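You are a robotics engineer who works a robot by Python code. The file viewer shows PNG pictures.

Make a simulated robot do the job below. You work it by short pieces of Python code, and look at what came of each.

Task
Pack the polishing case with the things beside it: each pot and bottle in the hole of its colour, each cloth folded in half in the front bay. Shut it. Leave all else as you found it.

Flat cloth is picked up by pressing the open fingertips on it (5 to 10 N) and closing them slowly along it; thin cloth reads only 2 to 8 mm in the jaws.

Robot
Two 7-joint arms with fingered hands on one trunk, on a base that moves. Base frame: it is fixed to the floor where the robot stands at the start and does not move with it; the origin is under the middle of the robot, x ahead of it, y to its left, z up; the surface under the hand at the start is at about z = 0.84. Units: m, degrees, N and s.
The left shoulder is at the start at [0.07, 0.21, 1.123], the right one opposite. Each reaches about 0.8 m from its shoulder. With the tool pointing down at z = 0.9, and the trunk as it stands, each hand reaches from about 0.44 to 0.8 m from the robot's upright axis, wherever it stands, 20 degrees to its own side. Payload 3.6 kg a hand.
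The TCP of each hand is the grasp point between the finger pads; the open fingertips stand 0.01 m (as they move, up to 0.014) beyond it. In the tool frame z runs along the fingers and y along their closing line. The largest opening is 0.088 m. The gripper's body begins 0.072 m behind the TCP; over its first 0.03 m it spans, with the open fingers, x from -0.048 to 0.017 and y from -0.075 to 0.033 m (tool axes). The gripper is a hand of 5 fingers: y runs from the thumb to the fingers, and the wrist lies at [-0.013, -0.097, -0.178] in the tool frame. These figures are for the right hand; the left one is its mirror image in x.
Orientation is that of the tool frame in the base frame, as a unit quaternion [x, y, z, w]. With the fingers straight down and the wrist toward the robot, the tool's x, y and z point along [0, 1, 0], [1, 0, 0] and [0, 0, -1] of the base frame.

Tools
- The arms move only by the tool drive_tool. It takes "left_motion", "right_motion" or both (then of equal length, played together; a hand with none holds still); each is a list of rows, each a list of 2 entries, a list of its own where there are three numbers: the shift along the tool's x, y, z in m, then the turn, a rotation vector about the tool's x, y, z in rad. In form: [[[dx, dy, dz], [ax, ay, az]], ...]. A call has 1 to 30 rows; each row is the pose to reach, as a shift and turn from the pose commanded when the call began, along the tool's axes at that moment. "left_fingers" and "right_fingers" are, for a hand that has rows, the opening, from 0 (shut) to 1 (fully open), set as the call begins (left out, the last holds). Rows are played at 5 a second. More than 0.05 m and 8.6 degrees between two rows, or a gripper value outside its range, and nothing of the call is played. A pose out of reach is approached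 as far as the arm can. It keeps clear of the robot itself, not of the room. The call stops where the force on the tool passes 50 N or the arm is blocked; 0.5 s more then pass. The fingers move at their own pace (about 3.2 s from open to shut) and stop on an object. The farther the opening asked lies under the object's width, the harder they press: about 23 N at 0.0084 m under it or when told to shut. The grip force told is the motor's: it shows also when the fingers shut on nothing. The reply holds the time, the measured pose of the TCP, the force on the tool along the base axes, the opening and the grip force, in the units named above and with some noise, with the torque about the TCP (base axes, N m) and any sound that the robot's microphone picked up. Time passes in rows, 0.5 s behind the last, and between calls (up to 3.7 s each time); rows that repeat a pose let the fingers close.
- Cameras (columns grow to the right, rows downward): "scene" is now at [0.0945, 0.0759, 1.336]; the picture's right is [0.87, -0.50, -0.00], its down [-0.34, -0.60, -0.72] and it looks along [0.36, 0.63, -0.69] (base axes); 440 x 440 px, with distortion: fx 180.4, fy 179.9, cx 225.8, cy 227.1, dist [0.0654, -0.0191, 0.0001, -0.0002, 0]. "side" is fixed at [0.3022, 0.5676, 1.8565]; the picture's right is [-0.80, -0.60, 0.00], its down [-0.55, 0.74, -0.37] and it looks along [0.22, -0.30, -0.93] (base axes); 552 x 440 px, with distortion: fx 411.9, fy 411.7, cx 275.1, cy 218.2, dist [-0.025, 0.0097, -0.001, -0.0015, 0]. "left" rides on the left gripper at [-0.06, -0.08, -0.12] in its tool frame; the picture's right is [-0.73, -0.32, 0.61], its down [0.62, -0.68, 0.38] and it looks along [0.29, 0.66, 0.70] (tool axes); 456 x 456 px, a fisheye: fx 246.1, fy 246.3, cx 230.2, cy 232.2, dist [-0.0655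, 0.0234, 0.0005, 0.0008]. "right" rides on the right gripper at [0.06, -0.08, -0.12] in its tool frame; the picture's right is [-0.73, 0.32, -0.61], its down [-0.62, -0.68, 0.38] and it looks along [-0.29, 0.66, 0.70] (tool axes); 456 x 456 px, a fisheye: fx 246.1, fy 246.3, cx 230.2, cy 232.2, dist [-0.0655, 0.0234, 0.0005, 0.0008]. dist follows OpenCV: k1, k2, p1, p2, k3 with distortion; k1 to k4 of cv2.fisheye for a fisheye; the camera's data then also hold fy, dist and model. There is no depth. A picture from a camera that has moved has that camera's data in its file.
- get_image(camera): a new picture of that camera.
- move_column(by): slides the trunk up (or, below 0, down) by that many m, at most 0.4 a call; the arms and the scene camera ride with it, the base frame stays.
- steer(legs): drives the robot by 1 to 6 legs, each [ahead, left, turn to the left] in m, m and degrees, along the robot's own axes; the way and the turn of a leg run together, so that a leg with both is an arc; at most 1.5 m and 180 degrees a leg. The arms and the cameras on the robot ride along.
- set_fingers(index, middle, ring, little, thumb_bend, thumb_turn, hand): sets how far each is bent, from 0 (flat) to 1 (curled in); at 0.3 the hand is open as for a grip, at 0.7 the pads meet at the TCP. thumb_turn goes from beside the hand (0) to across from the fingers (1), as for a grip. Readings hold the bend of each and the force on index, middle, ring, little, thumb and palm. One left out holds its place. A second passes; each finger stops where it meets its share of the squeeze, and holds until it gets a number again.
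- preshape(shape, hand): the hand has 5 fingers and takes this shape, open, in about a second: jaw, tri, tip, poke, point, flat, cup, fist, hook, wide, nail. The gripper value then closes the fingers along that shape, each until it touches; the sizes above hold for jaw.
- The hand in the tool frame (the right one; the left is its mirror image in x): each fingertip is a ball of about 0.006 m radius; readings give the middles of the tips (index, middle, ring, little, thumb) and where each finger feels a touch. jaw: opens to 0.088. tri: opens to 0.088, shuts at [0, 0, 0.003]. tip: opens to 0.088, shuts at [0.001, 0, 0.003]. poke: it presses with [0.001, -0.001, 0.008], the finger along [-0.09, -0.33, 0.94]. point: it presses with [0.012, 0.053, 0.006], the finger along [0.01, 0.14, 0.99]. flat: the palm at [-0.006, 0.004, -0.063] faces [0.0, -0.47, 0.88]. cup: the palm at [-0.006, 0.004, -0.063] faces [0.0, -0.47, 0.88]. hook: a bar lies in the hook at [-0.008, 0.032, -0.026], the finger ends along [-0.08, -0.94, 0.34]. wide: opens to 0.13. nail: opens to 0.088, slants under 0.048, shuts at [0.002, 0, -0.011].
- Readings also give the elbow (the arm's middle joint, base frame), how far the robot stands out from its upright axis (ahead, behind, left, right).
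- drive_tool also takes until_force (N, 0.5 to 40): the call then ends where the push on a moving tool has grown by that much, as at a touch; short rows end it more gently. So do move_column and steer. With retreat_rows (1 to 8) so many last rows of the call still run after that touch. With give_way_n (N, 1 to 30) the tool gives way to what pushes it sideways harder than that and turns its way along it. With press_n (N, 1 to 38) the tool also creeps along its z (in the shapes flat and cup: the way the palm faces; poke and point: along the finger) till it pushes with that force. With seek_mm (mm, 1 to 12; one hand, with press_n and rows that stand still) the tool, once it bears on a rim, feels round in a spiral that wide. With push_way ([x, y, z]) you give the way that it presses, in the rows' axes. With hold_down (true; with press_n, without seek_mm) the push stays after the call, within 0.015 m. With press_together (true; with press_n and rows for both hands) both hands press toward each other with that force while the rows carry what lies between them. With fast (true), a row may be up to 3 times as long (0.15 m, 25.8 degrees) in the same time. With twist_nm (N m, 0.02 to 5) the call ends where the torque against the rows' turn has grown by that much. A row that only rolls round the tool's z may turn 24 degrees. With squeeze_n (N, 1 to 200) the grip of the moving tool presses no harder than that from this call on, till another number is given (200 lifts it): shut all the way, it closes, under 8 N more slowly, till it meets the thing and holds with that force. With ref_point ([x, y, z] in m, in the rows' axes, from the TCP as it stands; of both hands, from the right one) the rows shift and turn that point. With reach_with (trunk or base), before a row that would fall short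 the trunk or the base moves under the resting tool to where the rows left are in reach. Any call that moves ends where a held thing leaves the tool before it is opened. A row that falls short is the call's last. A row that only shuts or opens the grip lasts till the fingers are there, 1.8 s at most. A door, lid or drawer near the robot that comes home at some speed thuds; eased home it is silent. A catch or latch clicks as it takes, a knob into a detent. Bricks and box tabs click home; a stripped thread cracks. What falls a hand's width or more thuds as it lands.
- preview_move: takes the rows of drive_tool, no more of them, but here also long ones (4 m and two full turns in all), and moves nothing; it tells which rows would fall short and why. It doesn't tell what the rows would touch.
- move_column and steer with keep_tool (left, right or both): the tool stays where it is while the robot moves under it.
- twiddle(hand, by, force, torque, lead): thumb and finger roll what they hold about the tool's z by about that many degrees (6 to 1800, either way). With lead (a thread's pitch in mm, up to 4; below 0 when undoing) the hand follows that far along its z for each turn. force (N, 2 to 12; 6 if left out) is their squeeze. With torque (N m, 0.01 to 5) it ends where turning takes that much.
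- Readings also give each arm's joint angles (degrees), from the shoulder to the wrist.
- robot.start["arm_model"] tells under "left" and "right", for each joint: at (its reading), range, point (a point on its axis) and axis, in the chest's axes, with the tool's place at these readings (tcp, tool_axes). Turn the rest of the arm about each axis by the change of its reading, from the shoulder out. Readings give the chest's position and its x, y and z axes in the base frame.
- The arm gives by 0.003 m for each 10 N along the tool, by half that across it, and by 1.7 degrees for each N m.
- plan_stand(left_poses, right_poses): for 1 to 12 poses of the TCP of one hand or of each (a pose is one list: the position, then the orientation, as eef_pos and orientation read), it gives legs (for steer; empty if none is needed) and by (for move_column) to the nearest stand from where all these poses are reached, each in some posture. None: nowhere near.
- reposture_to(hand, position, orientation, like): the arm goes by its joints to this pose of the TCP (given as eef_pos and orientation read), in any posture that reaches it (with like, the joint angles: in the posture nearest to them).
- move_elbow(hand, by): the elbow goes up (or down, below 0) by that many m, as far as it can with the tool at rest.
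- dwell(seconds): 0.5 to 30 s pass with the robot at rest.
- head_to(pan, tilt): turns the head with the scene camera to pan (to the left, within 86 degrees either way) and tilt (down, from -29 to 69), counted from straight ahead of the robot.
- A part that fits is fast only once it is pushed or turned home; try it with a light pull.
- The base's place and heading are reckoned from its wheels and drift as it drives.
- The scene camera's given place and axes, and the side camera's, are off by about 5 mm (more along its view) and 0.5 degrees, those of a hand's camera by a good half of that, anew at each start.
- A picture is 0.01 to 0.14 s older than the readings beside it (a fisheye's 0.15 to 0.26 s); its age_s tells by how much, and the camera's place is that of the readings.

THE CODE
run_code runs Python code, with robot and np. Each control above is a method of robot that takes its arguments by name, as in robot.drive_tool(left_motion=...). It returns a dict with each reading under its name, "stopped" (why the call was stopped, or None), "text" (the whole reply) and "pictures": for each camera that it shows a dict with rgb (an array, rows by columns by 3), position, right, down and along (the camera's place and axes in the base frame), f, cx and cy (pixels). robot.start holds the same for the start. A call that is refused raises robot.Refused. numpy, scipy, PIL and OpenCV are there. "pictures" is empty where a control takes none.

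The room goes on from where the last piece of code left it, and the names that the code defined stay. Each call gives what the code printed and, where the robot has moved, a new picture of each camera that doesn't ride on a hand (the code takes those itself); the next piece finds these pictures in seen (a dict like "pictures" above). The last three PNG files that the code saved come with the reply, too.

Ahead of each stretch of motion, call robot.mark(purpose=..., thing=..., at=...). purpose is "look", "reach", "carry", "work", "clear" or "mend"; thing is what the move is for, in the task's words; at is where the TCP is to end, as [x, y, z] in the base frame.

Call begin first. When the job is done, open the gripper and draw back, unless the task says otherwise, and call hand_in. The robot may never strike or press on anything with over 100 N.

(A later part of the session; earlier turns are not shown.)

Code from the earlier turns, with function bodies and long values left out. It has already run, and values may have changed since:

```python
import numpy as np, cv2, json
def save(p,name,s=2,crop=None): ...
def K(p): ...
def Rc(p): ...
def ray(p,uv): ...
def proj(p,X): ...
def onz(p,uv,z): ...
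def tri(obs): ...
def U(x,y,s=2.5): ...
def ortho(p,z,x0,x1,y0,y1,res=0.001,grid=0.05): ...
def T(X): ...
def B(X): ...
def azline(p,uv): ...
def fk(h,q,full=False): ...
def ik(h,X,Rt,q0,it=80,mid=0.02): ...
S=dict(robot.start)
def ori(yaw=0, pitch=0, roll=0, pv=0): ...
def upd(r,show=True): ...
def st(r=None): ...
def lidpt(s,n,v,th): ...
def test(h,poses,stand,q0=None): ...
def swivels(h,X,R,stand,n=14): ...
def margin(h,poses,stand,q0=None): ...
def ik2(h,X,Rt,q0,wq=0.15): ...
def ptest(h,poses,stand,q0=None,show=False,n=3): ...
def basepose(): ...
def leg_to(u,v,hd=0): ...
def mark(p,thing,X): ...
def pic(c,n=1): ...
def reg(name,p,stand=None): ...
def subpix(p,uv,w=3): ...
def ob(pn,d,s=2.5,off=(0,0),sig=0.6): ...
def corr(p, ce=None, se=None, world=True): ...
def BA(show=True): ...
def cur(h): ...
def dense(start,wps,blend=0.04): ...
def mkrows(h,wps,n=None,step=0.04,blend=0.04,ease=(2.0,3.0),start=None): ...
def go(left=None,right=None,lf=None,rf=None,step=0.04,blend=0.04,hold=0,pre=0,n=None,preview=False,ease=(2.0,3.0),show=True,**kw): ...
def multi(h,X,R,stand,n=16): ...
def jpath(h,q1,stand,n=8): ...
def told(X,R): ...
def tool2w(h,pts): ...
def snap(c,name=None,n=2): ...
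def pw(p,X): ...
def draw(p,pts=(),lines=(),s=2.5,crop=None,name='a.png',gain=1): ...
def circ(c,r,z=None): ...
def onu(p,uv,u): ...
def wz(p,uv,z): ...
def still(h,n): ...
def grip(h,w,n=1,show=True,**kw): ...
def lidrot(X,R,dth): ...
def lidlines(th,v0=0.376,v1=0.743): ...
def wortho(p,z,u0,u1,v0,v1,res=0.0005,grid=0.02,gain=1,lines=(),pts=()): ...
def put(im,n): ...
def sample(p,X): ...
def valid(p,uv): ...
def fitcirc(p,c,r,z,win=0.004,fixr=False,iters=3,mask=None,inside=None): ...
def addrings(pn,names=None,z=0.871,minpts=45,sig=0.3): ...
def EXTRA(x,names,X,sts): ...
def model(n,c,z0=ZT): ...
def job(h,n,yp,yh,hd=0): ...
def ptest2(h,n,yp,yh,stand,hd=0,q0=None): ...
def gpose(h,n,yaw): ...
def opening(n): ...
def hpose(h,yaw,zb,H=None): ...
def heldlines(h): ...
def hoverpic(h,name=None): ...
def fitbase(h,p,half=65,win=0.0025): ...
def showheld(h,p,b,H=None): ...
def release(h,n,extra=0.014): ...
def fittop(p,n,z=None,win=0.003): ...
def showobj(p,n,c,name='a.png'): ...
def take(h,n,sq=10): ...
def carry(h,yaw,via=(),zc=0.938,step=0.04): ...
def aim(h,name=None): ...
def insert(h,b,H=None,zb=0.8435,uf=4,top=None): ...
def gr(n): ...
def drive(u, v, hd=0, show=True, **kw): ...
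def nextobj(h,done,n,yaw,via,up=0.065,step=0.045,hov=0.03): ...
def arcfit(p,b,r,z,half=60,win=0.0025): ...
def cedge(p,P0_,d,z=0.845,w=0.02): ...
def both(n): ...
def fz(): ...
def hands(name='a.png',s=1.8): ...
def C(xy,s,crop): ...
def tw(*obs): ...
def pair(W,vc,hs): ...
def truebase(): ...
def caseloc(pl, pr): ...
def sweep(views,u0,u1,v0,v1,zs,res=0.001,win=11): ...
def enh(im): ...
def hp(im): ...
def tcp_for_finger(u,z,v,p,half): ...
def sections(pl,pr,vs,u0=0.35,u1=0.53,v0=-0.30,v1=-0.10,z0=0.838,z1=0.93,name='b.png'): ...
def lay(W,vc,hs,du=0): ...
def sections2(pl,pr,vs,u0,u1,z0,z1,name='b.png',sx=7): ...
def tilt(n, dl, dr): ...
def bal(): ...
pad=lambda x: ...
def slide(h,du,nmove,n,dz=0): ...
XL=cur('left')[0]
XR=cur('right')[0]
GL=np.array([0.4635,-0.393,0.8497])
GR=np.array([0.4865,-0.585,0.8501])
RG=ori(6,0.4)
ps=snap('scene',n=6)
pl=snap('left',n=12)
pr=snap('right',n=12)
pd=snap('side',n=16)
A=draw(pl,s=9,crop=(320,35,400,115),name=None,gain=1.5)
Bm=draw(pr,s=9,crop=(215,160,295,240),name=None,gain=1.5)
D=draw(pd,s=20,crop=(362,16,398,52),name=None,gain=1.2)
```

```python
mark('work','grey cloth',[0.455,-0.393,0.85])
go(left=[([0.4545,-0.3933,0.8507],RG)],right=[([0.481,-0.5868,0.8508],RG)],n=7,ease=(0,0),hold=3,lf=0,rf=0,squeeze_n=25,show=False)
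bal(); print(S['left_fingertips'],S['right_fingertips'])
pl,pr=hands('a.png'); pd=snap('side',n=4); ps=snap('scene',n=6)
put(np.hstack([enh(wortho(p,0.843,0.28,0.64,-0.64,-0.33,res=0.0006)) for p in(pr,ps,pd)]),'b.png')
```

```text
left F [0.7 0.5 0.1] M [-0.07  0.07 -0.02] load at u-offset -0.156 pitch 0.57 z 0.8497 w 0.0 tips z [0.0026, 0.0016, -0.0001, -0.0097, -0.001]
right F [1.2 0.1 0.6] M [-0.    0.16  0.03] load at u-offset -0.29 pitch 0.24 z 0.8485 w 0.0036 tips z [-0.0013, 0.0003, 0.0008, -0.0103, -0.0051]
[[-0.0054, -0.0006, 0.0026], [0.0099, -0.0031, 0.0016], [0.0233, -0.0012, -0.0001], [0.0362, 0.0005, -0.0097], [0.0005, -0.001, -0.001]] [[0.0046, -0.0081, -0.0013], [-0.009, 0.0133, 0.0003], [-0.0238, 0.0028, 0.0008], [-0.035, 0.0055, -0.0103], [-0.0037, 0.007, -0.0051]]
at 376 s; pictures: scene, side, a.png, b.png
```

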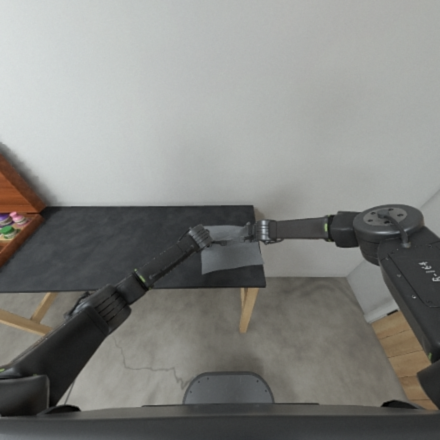

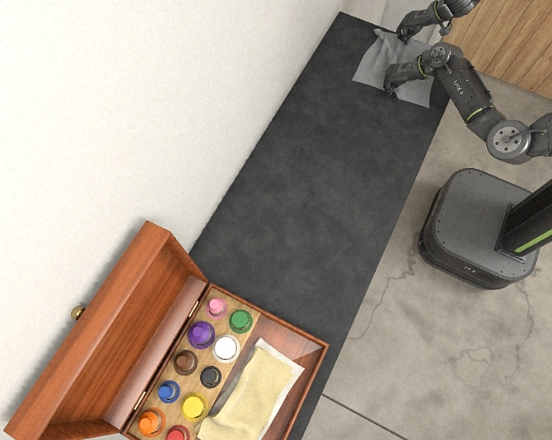

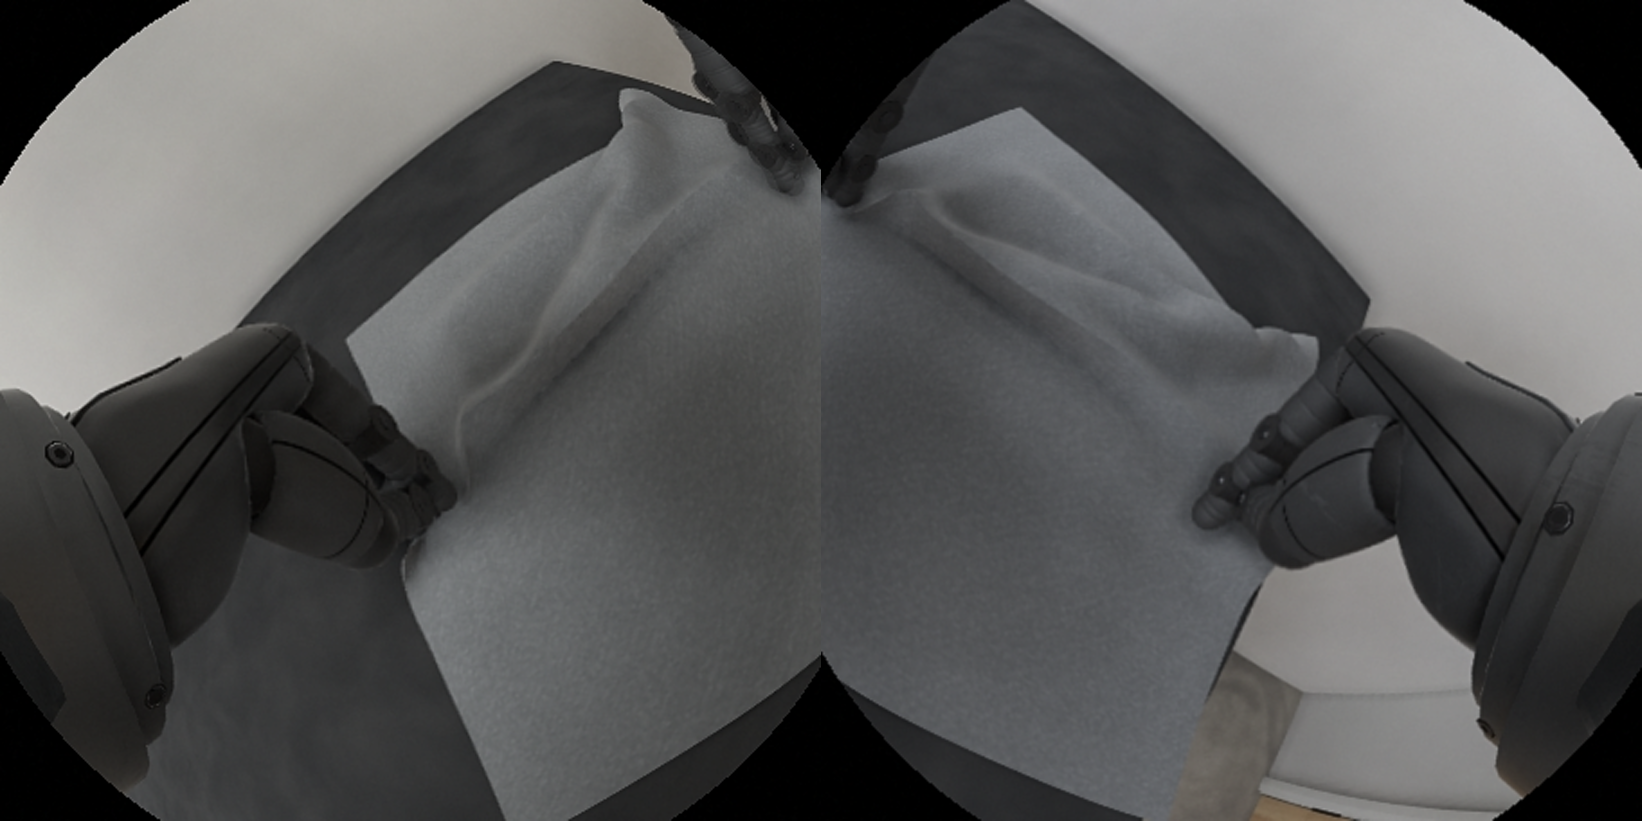

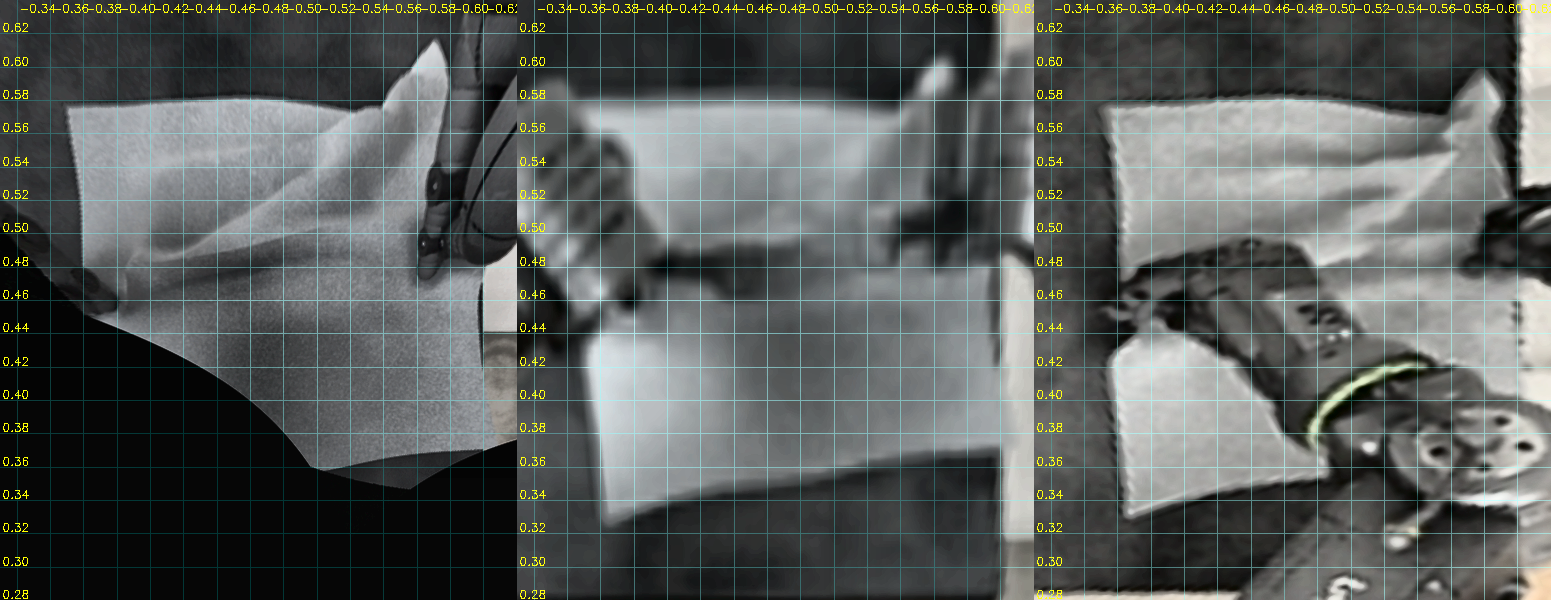

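```python
mark('carry','grey cloth',[0.455,-0.395,0.878])
go(left=[([0.4555,-0.3945,0.878],RG)],right=[([0.480,-0.586,0.878],RG)],step=0.008)
print(S['left_fingertips'],S['right_fingertips'])
pl,pr=hands('a.png'); pd=snap('side',n=4); ps=snap('scene',n=6)
put(np.hstack([enh(wortho(p,0.843,0.28,0.64,-0.64,-0.33,res=0.0006)) for p in(pr,ps,pd)]),'b.png')
```

```text
t 378.1 stopped: None
  left [ 0.4555 -0.3942  0.878 ] z [ 0.01  0.   -1.  ] y [0.99 0.1  0.01] F [ 0.6  0.4 -0.3] w 0.0 g 10.7 q [ 40  18 -54  83  11 -72  56]
  right [ 0.4799 -0.5863  0.8784] z [ 0. -0. -1.] y [0.99 0.1  0.  ] F [ 0.5  0.4 -0.1] w 0.0 g 3.5 q [  83   24 -120   78 -137   40  -98]
  >> left joints allow a turn about the tool's z of: [110.0, -20.0] | right joints allow a turn about the tool's z of: [90.0, -20.0]
[[-0.0058, 0.0013, 0.0033], [0.0095, 0.0005, 0.0035], [0.0234, 0.0026, -0.0001], [0.0359, 0.0036, -0.01], [0.0004, -0.0053, -0.0006]] [[0.005, -0.003, 0.0012], [-0.0093, 0.0102, 0.0044], [-0.0234, 0.0019, 0.0016], [-0.0361, 0.005, -0.0095], [-0.0041, 0.0015, 0.0006]]
at 378 s; pictures: scene, side, a.png, b.png
```

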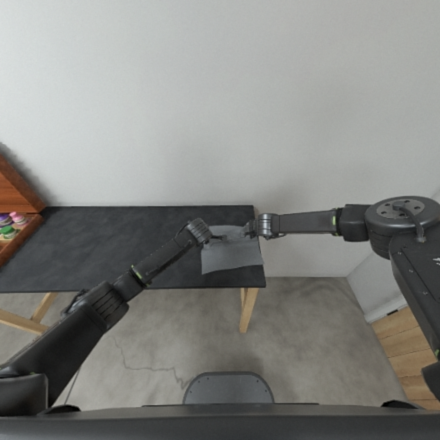

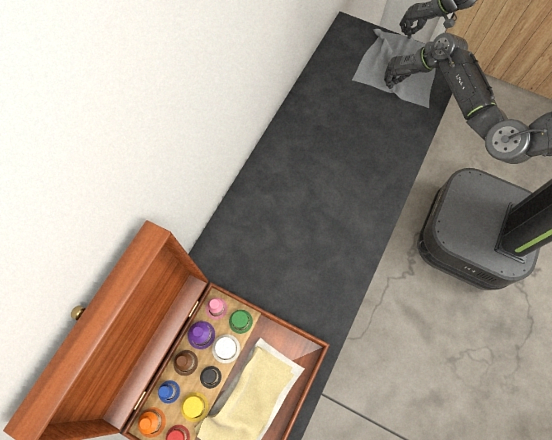

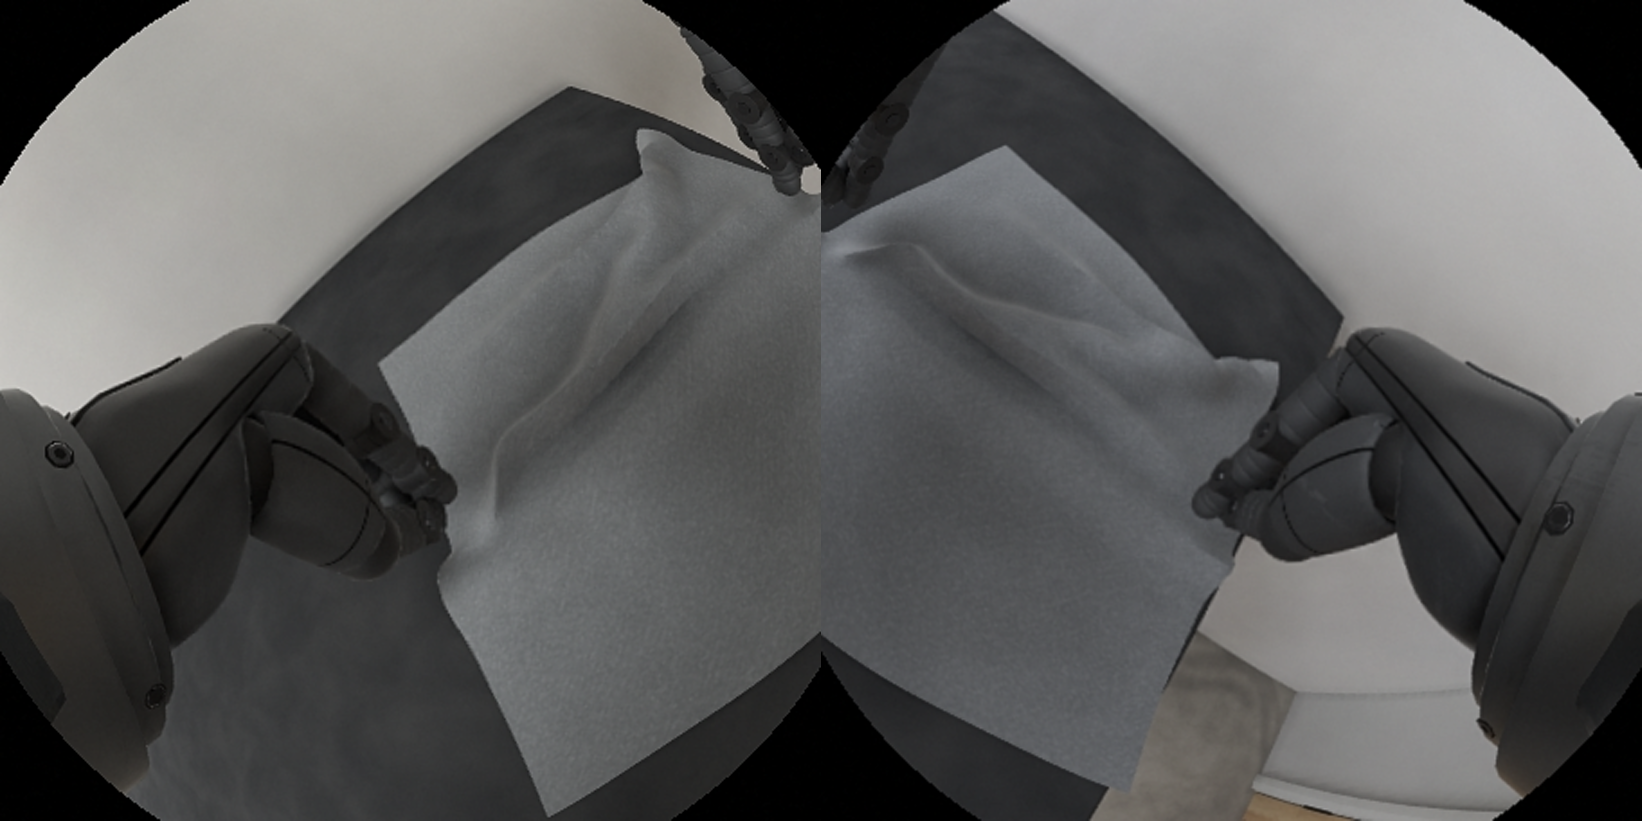

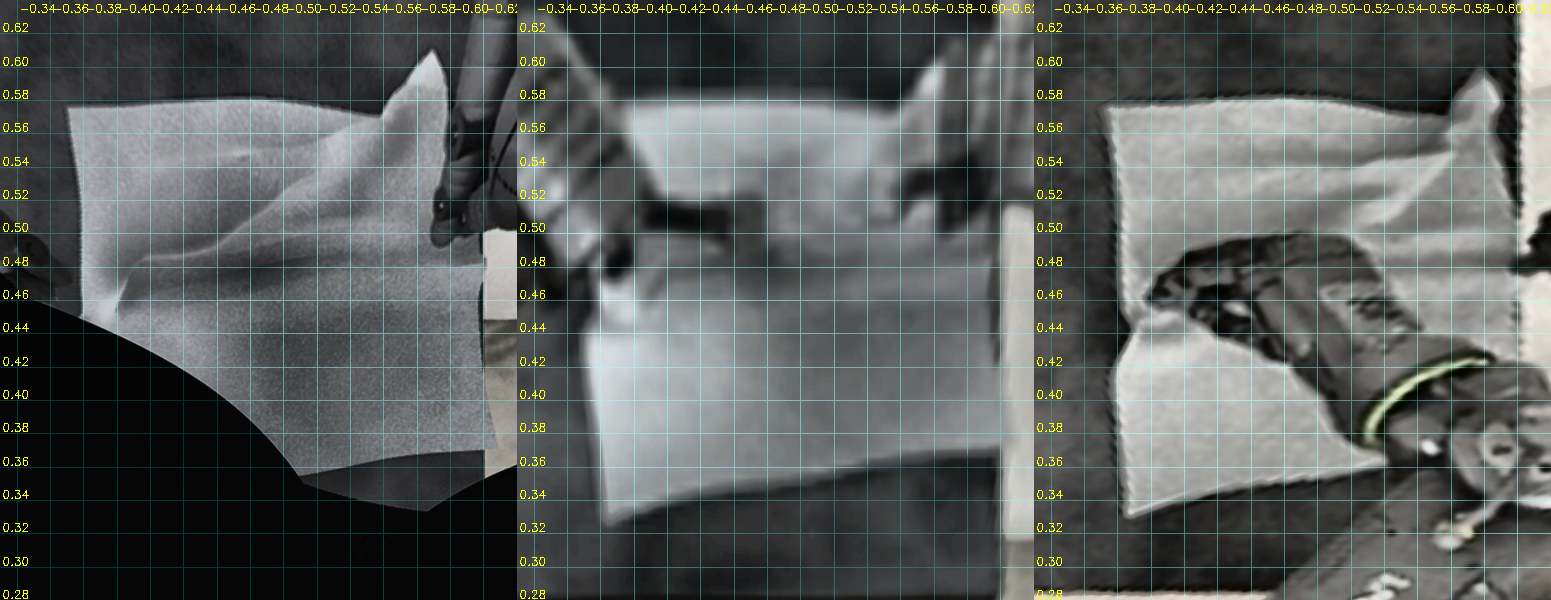

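```python
GL=np.array([0.4495,-0.396,0.8500]); GR=np.array([0.4865,-0.584,0.8503]); RG=ori(6,-0.3)
mark('mend','grey cloth',GL)
go(left=[(GL+[0,0,0.02],RG),(GL,RG)],right=[(GR+[0,0,0.02],RG),(GR,RG)],n=9,pre=2,blend=0.008,ease=(2,4),lf=0.5,rf=0.5,show=False); bal()
pl,pr=hands('a.png')
```

```text
left F [ 0.7 -0.3  1. ] M [-0.04  0.04 -0.02] load at u-offset -0.043 pitch -0.49 z 0.8505 w 0.0441 tips z [0.0029, 0.0031, -0.0003, -0.0095, 0.0014]
right F [ 0.4 -0.5  2.8] M [0.04 0.12 0.04] load at u-offset -0.043 pitch 0.16 z 0.8506 w 0.0441 tips z [0.0038, 0.0024, 0.001, -0.0101, 0.0036]
at 382 s; pictures: scene, side, a.png
```

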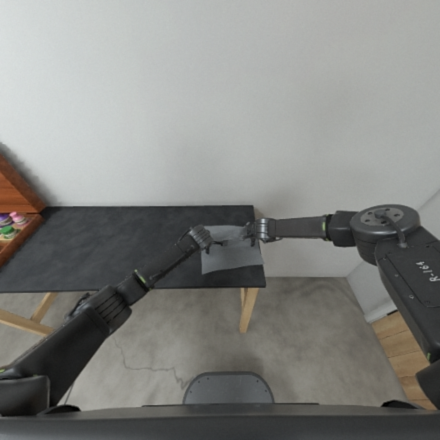

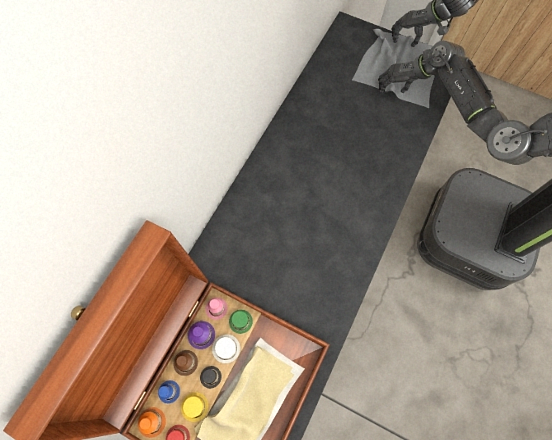

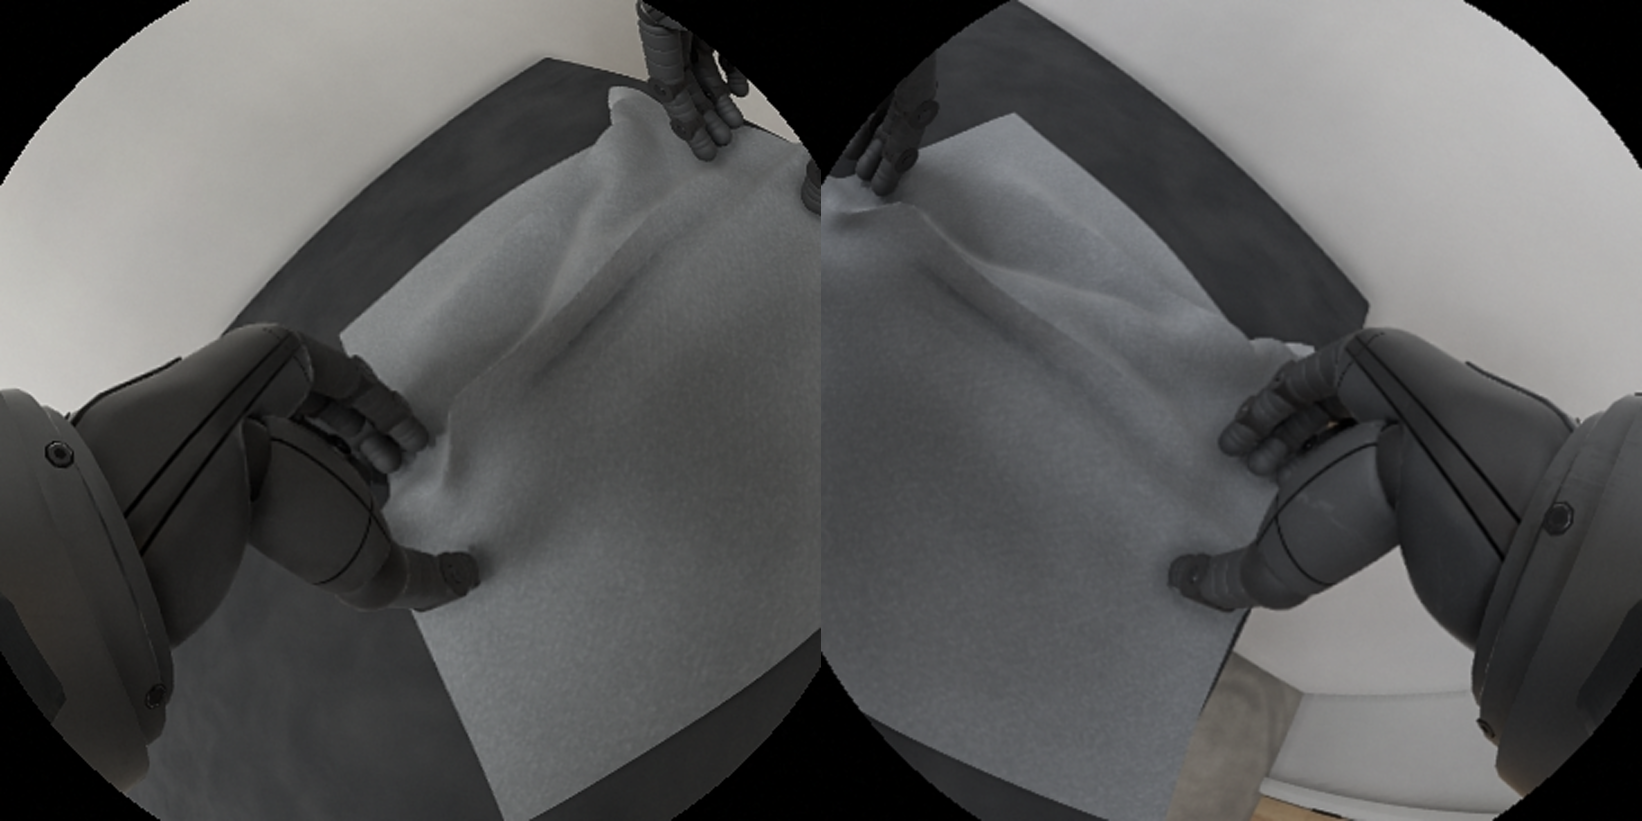

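```python
mark('work','grey cloth',[0.4375,-0.397,0.85])
go(left=[([0.4375,-0.3973,0.8498],ori(6,-0.5))],right=[([0.4745,-0.5853,0.8503],ori(6,-0.6))],n=8,ease=(0,0),hold=2,lf=0,rf=0,squeeze_n=25)
bal(); print(S['left_fingertips'],S['right_fingertips'])
pl,pr=hands('a.png'); pd=snap('side',n=4); ps=snap('scene',n=6)
put(np.hstack([enh(wortho(p,0.843,0.28,0.64,-0.64,-0.33,res=0.0006)) for p in(pr,ps,pd)]),'b.png')
```

```text
t 384.3 stopped: None
  left [ 0.4377 -0.3971  0.8503] z [-0.01  0.   -1.  ] y [ 0.99  0.1  -0.01] F [ 2.7 -0.7  3.3] w 0.0027 g 23.3 q [ 37  18 -55  82   9 -70  57]
  right [ 0.4743 -0.5847  0.8518] z [-0.02 -0.   -1.  ] y [ 0.99  0.1  -0.02] F [-0.8 -1.   5.8] w 0.0 g 22.2 q [  79   23 -120   74 -137   38  -98]
  >> left joints allow a turn about the tool's z of: [110.0, -20.0] | right joints allow a turn about the tool's z of: [80.0, -20.0]
left F [ 2.7 -0.7  3.3] M [-0.04  0.11 -0.03] load at u-offset -0.04 pitch -0.48 z 0.8503 w 0.0027 tips z [0.0029, 0.0031, -0.0001, -0.0096, 0.001]
right F [-0.8 -1.   5.8] M [0.   0.2  0.06] load at u-offset -0.034 pitch -0.89 z 0.8518 w 0.0 tips z [0.0026, 0.0048, 0.0002, -0.0103, 0.0026]
[[-0.0046, 0.0149, 0.0029], [0.0107, 0.0105, 0.0031], [0.0229, 0.0051, -0.0001], [0.0361, 0.0064, -0.0096], [-0.0015, 0.0013, 0.001]] [[0.0043, 0.0073, 0.0026], [-0.0089, 0.0045, 0.0048], [-0.0229, -0.0009, 0.0002], [-0.036, 0.0009, -0.0103], [-0.0005, -0.0046, 0.0026]]
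at 385 s; pictures: scene, side, a.png, b.png
```

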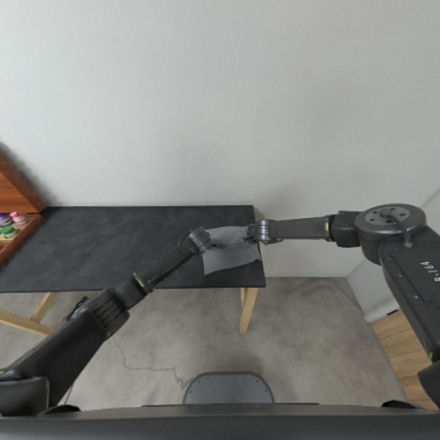

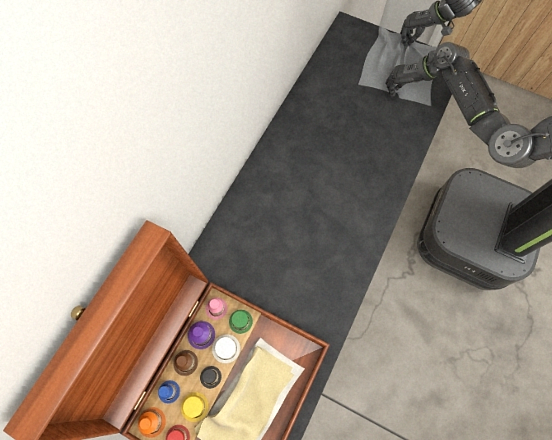

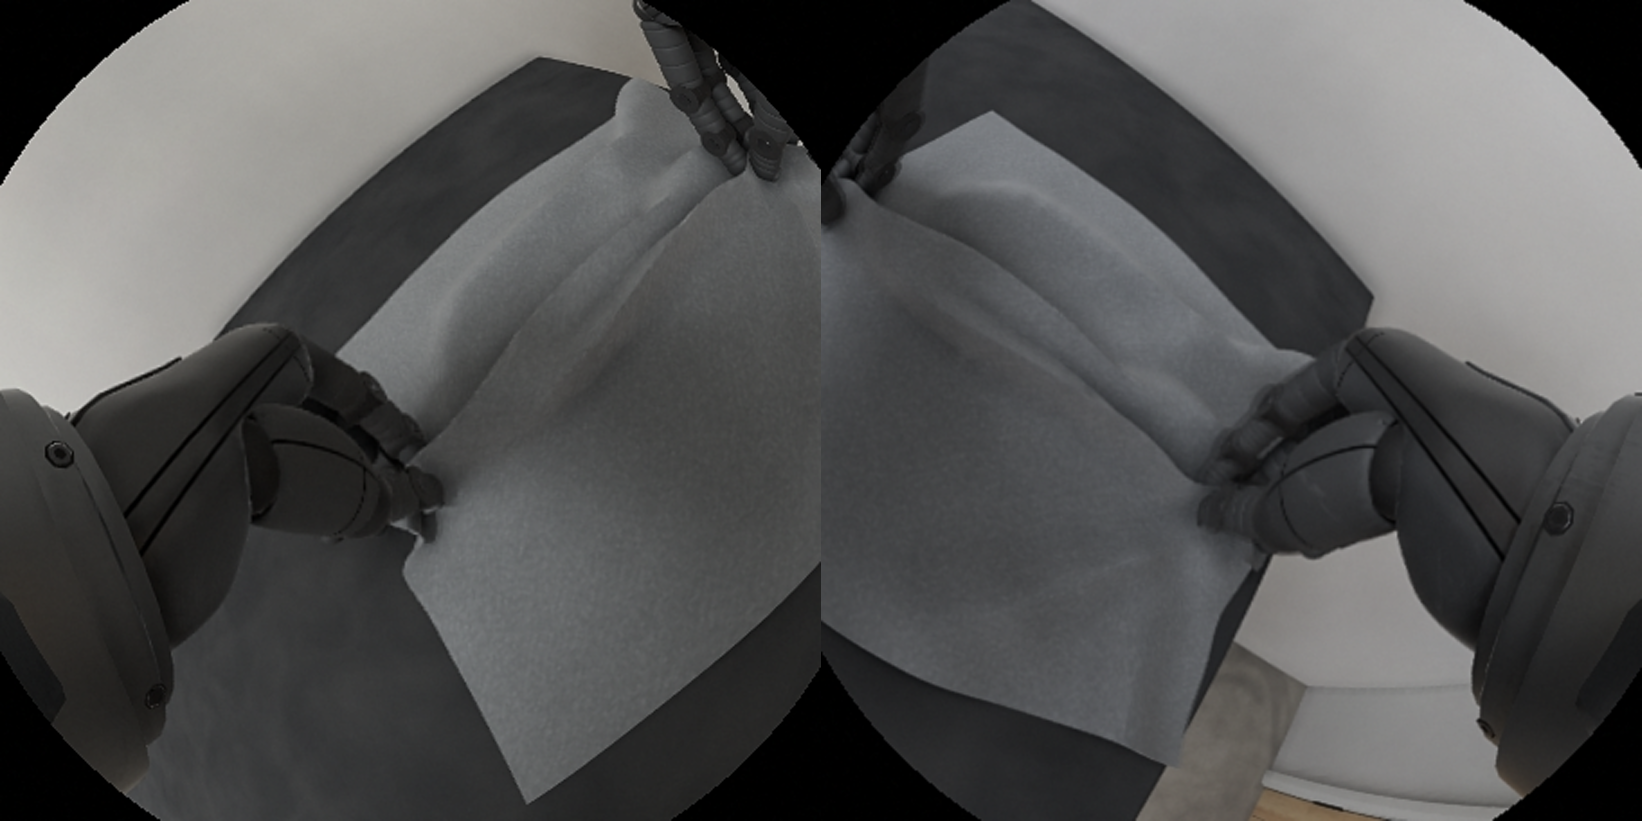

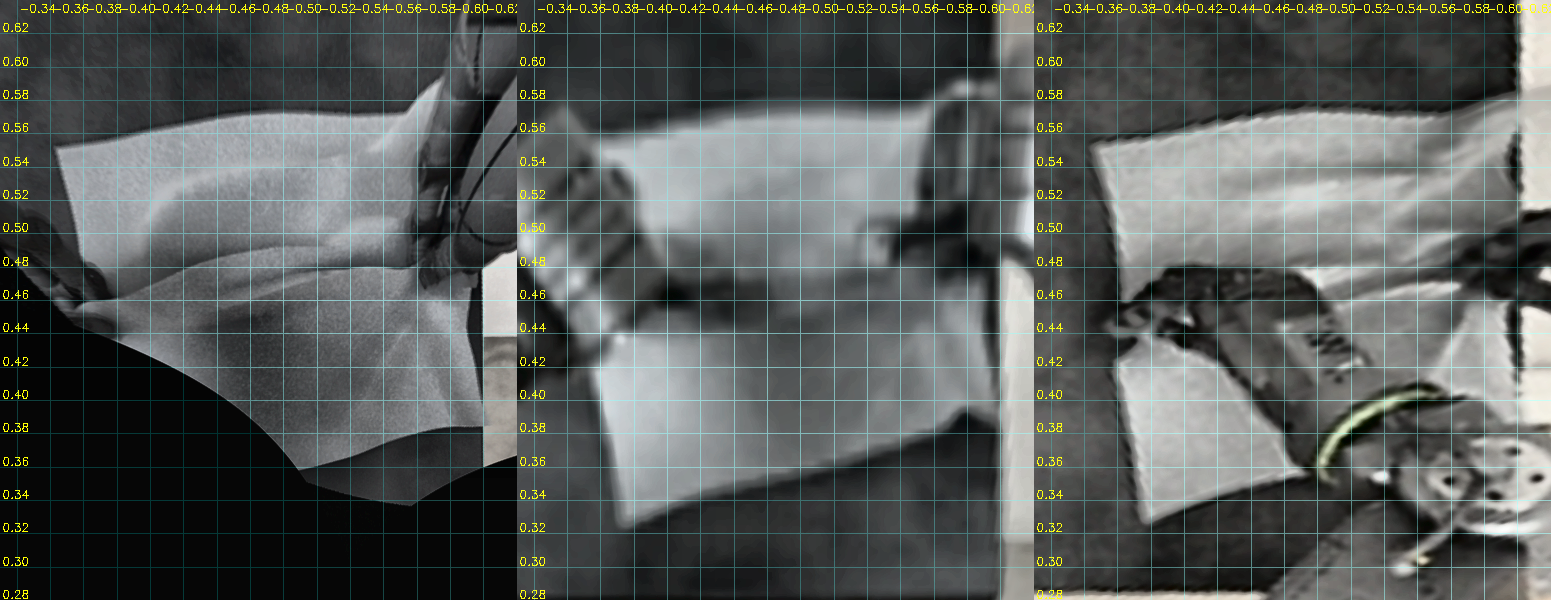

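```python
mark('carry','grey cloth',[0.44,-0.398,0.90])
go(left=[([0.440,-0.398,0.90],ori(4,0))],right=[([0.468,-0.584,0.90],ori(4,0))],step=0.009)
print(S['left_fingertips'],S['right_fingertips'])
pl,pr=hands('a.png'); pd=snap('side',n=4); ps=snap('scene',n=6)
put(np.hstack([enh(wortho(p,0.843,0.28,0.64,-0.64,-0.33,res=0.0006)) for p in(pr,ps,pd)]),'b.png')
```

```text
t 386.9 stopped: None
  left [ 0.4396 -0.3982  0.8988] z [-0. -0. -1.] y [ 1.    0.07 -0.  ] F [ 0.3  0.7 -0.5] w 0.0009 g 23.3 q [ 40  21 -54  89  14 -76  55]
  right [ 0.468  -0.5844  0.8986] z [-0.  0. -1.] y [ 1.    0.08 -0.  ] F [ 0.6 -0.5  0. ] w 0.0 g 22.7 q [  85   26 -119   84 -136   45  -96]
  >> left joints allow a turn about the tool's z of: [110.0, -10.0] | right joints allow a turn about the tool's z of: [90.0, -30.0]
[[-0.0053, 0.0143, 0.0033], [0.01, 0.0078, 0.0028], [0.0229, 0.0051, -0.0001], [0.0361, 0.0075, -0.0101], [-0.0021, 0.0039, 0.0007]] [[0.0027, 0.0067, 0.0024], [-0.0093, 0.0053, 0.0064], [-0.0228, -0.001, 0.0001], [-0.0359, -0.0014, -0.0095], [-0.0033, -0.0016, 0.002]]
at 387 s; pictures: scene, side, a.png, b.png
```

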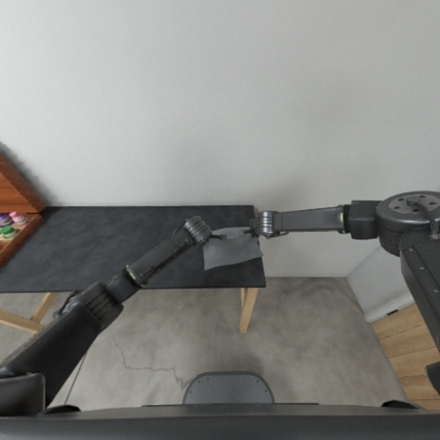

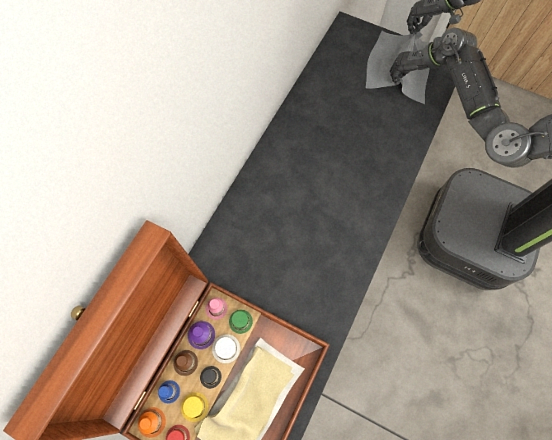

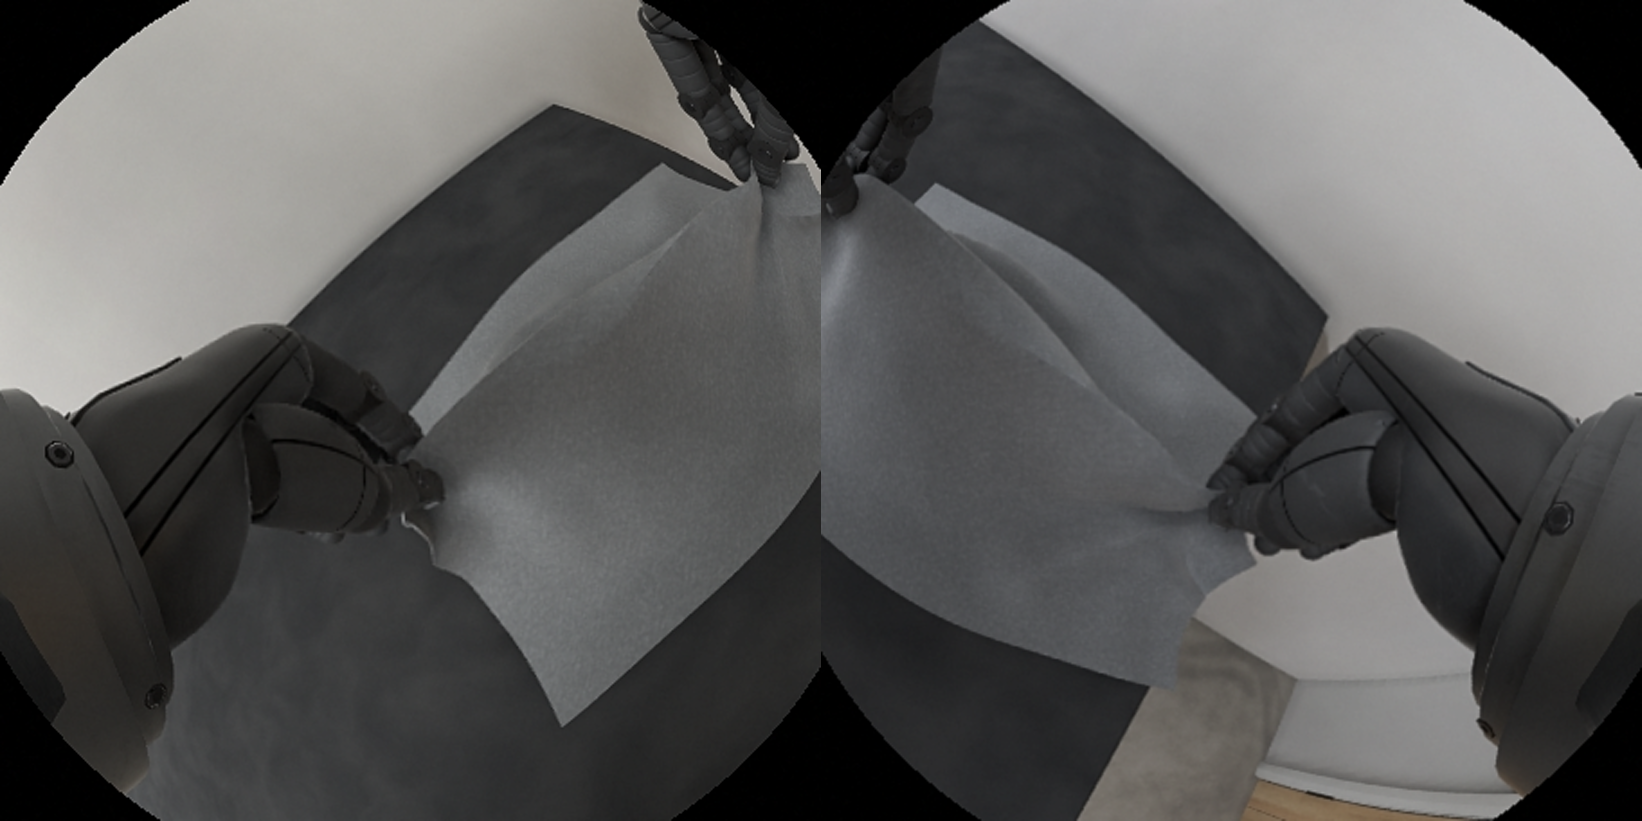

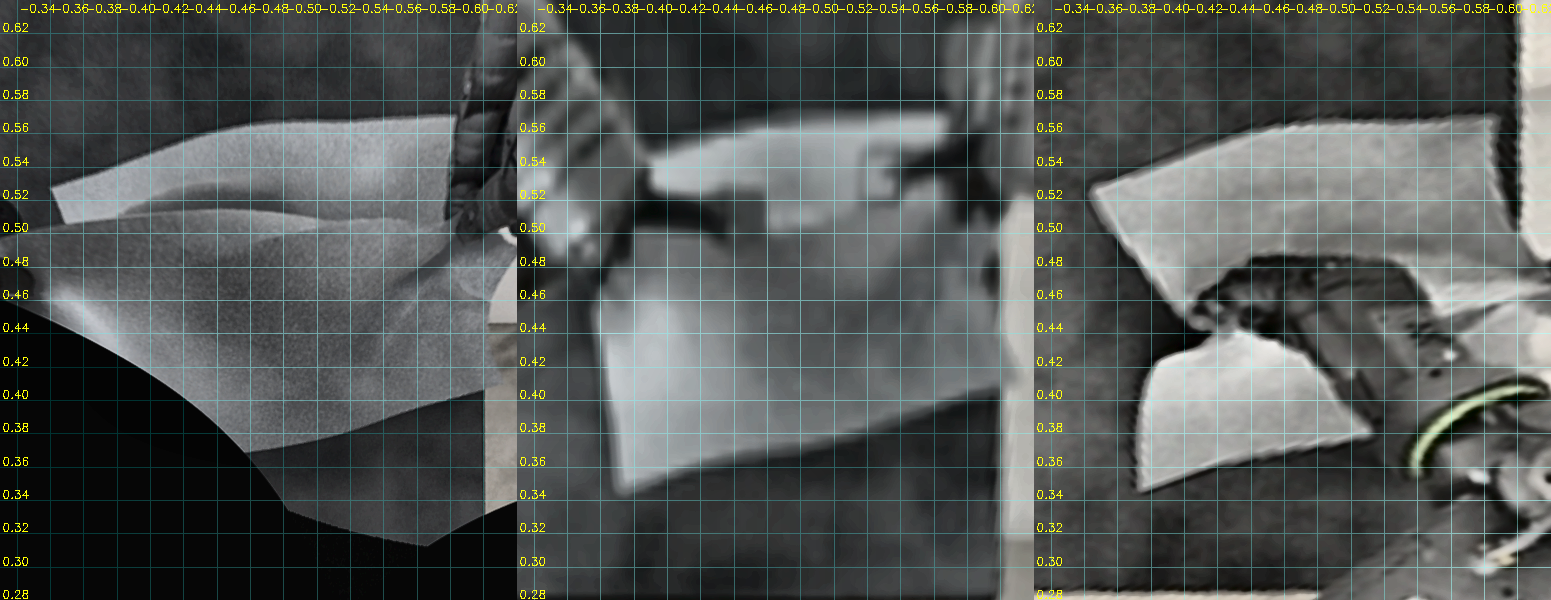

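```python
mark('mend','grey cloth',[0.487,-0.584,0.876])
go(left=[([0.446,-0.398,0.884],ori(5,0))],right=[([0.487,-0.583,0.876],ori(5,0))],step=0.008,show=False)
upd(robot.drive_tool(**still('right',7),right_fingers=0.55))
pl,pr=hands('a.png'); pd=snap('side',n=6); ps=snap('scene',n=6)
put(np.hstack([enh(wortho(p,0.843,0.28,0.64,-0.64,-0.33,res=0.0006)) for p in(pl,pr,pd)]),'b.png')
pl=snap('left',n=10); pr=snap('right',n=10)
sections(pl,pr,(-0.50,-0.53,-0.55,-0.565),u0=0.38,u1=0.58,v0=-0.60,v1=-0.48,z0=0.83,z1=0.895,name='c.png')
```

```text
t 391.2 stopped: None
  left [ 0.4466 -0.3981  0.8839] z [ 0. -0. -1.] y [1.   0.08 0.  ] F [ 0.5  0.  -0.4] w 0.0009 g 23.2 q [ 40  19 -54  86  12 -73  55]
  right [ 0.4875 -0.5827  0.8756] z [ 0. -0. -1.] y [1.   0.08 0.  ] F [0.4 0.  0.6] w 0.0498 g 0.0 q [  82   23 -119   75 -136   40  -98]
  >> right joints allow a turn about the tool's z of: [80.0, -20.0]
at 391 s; pictures: scene, side, a.png, b.png, c.png
```

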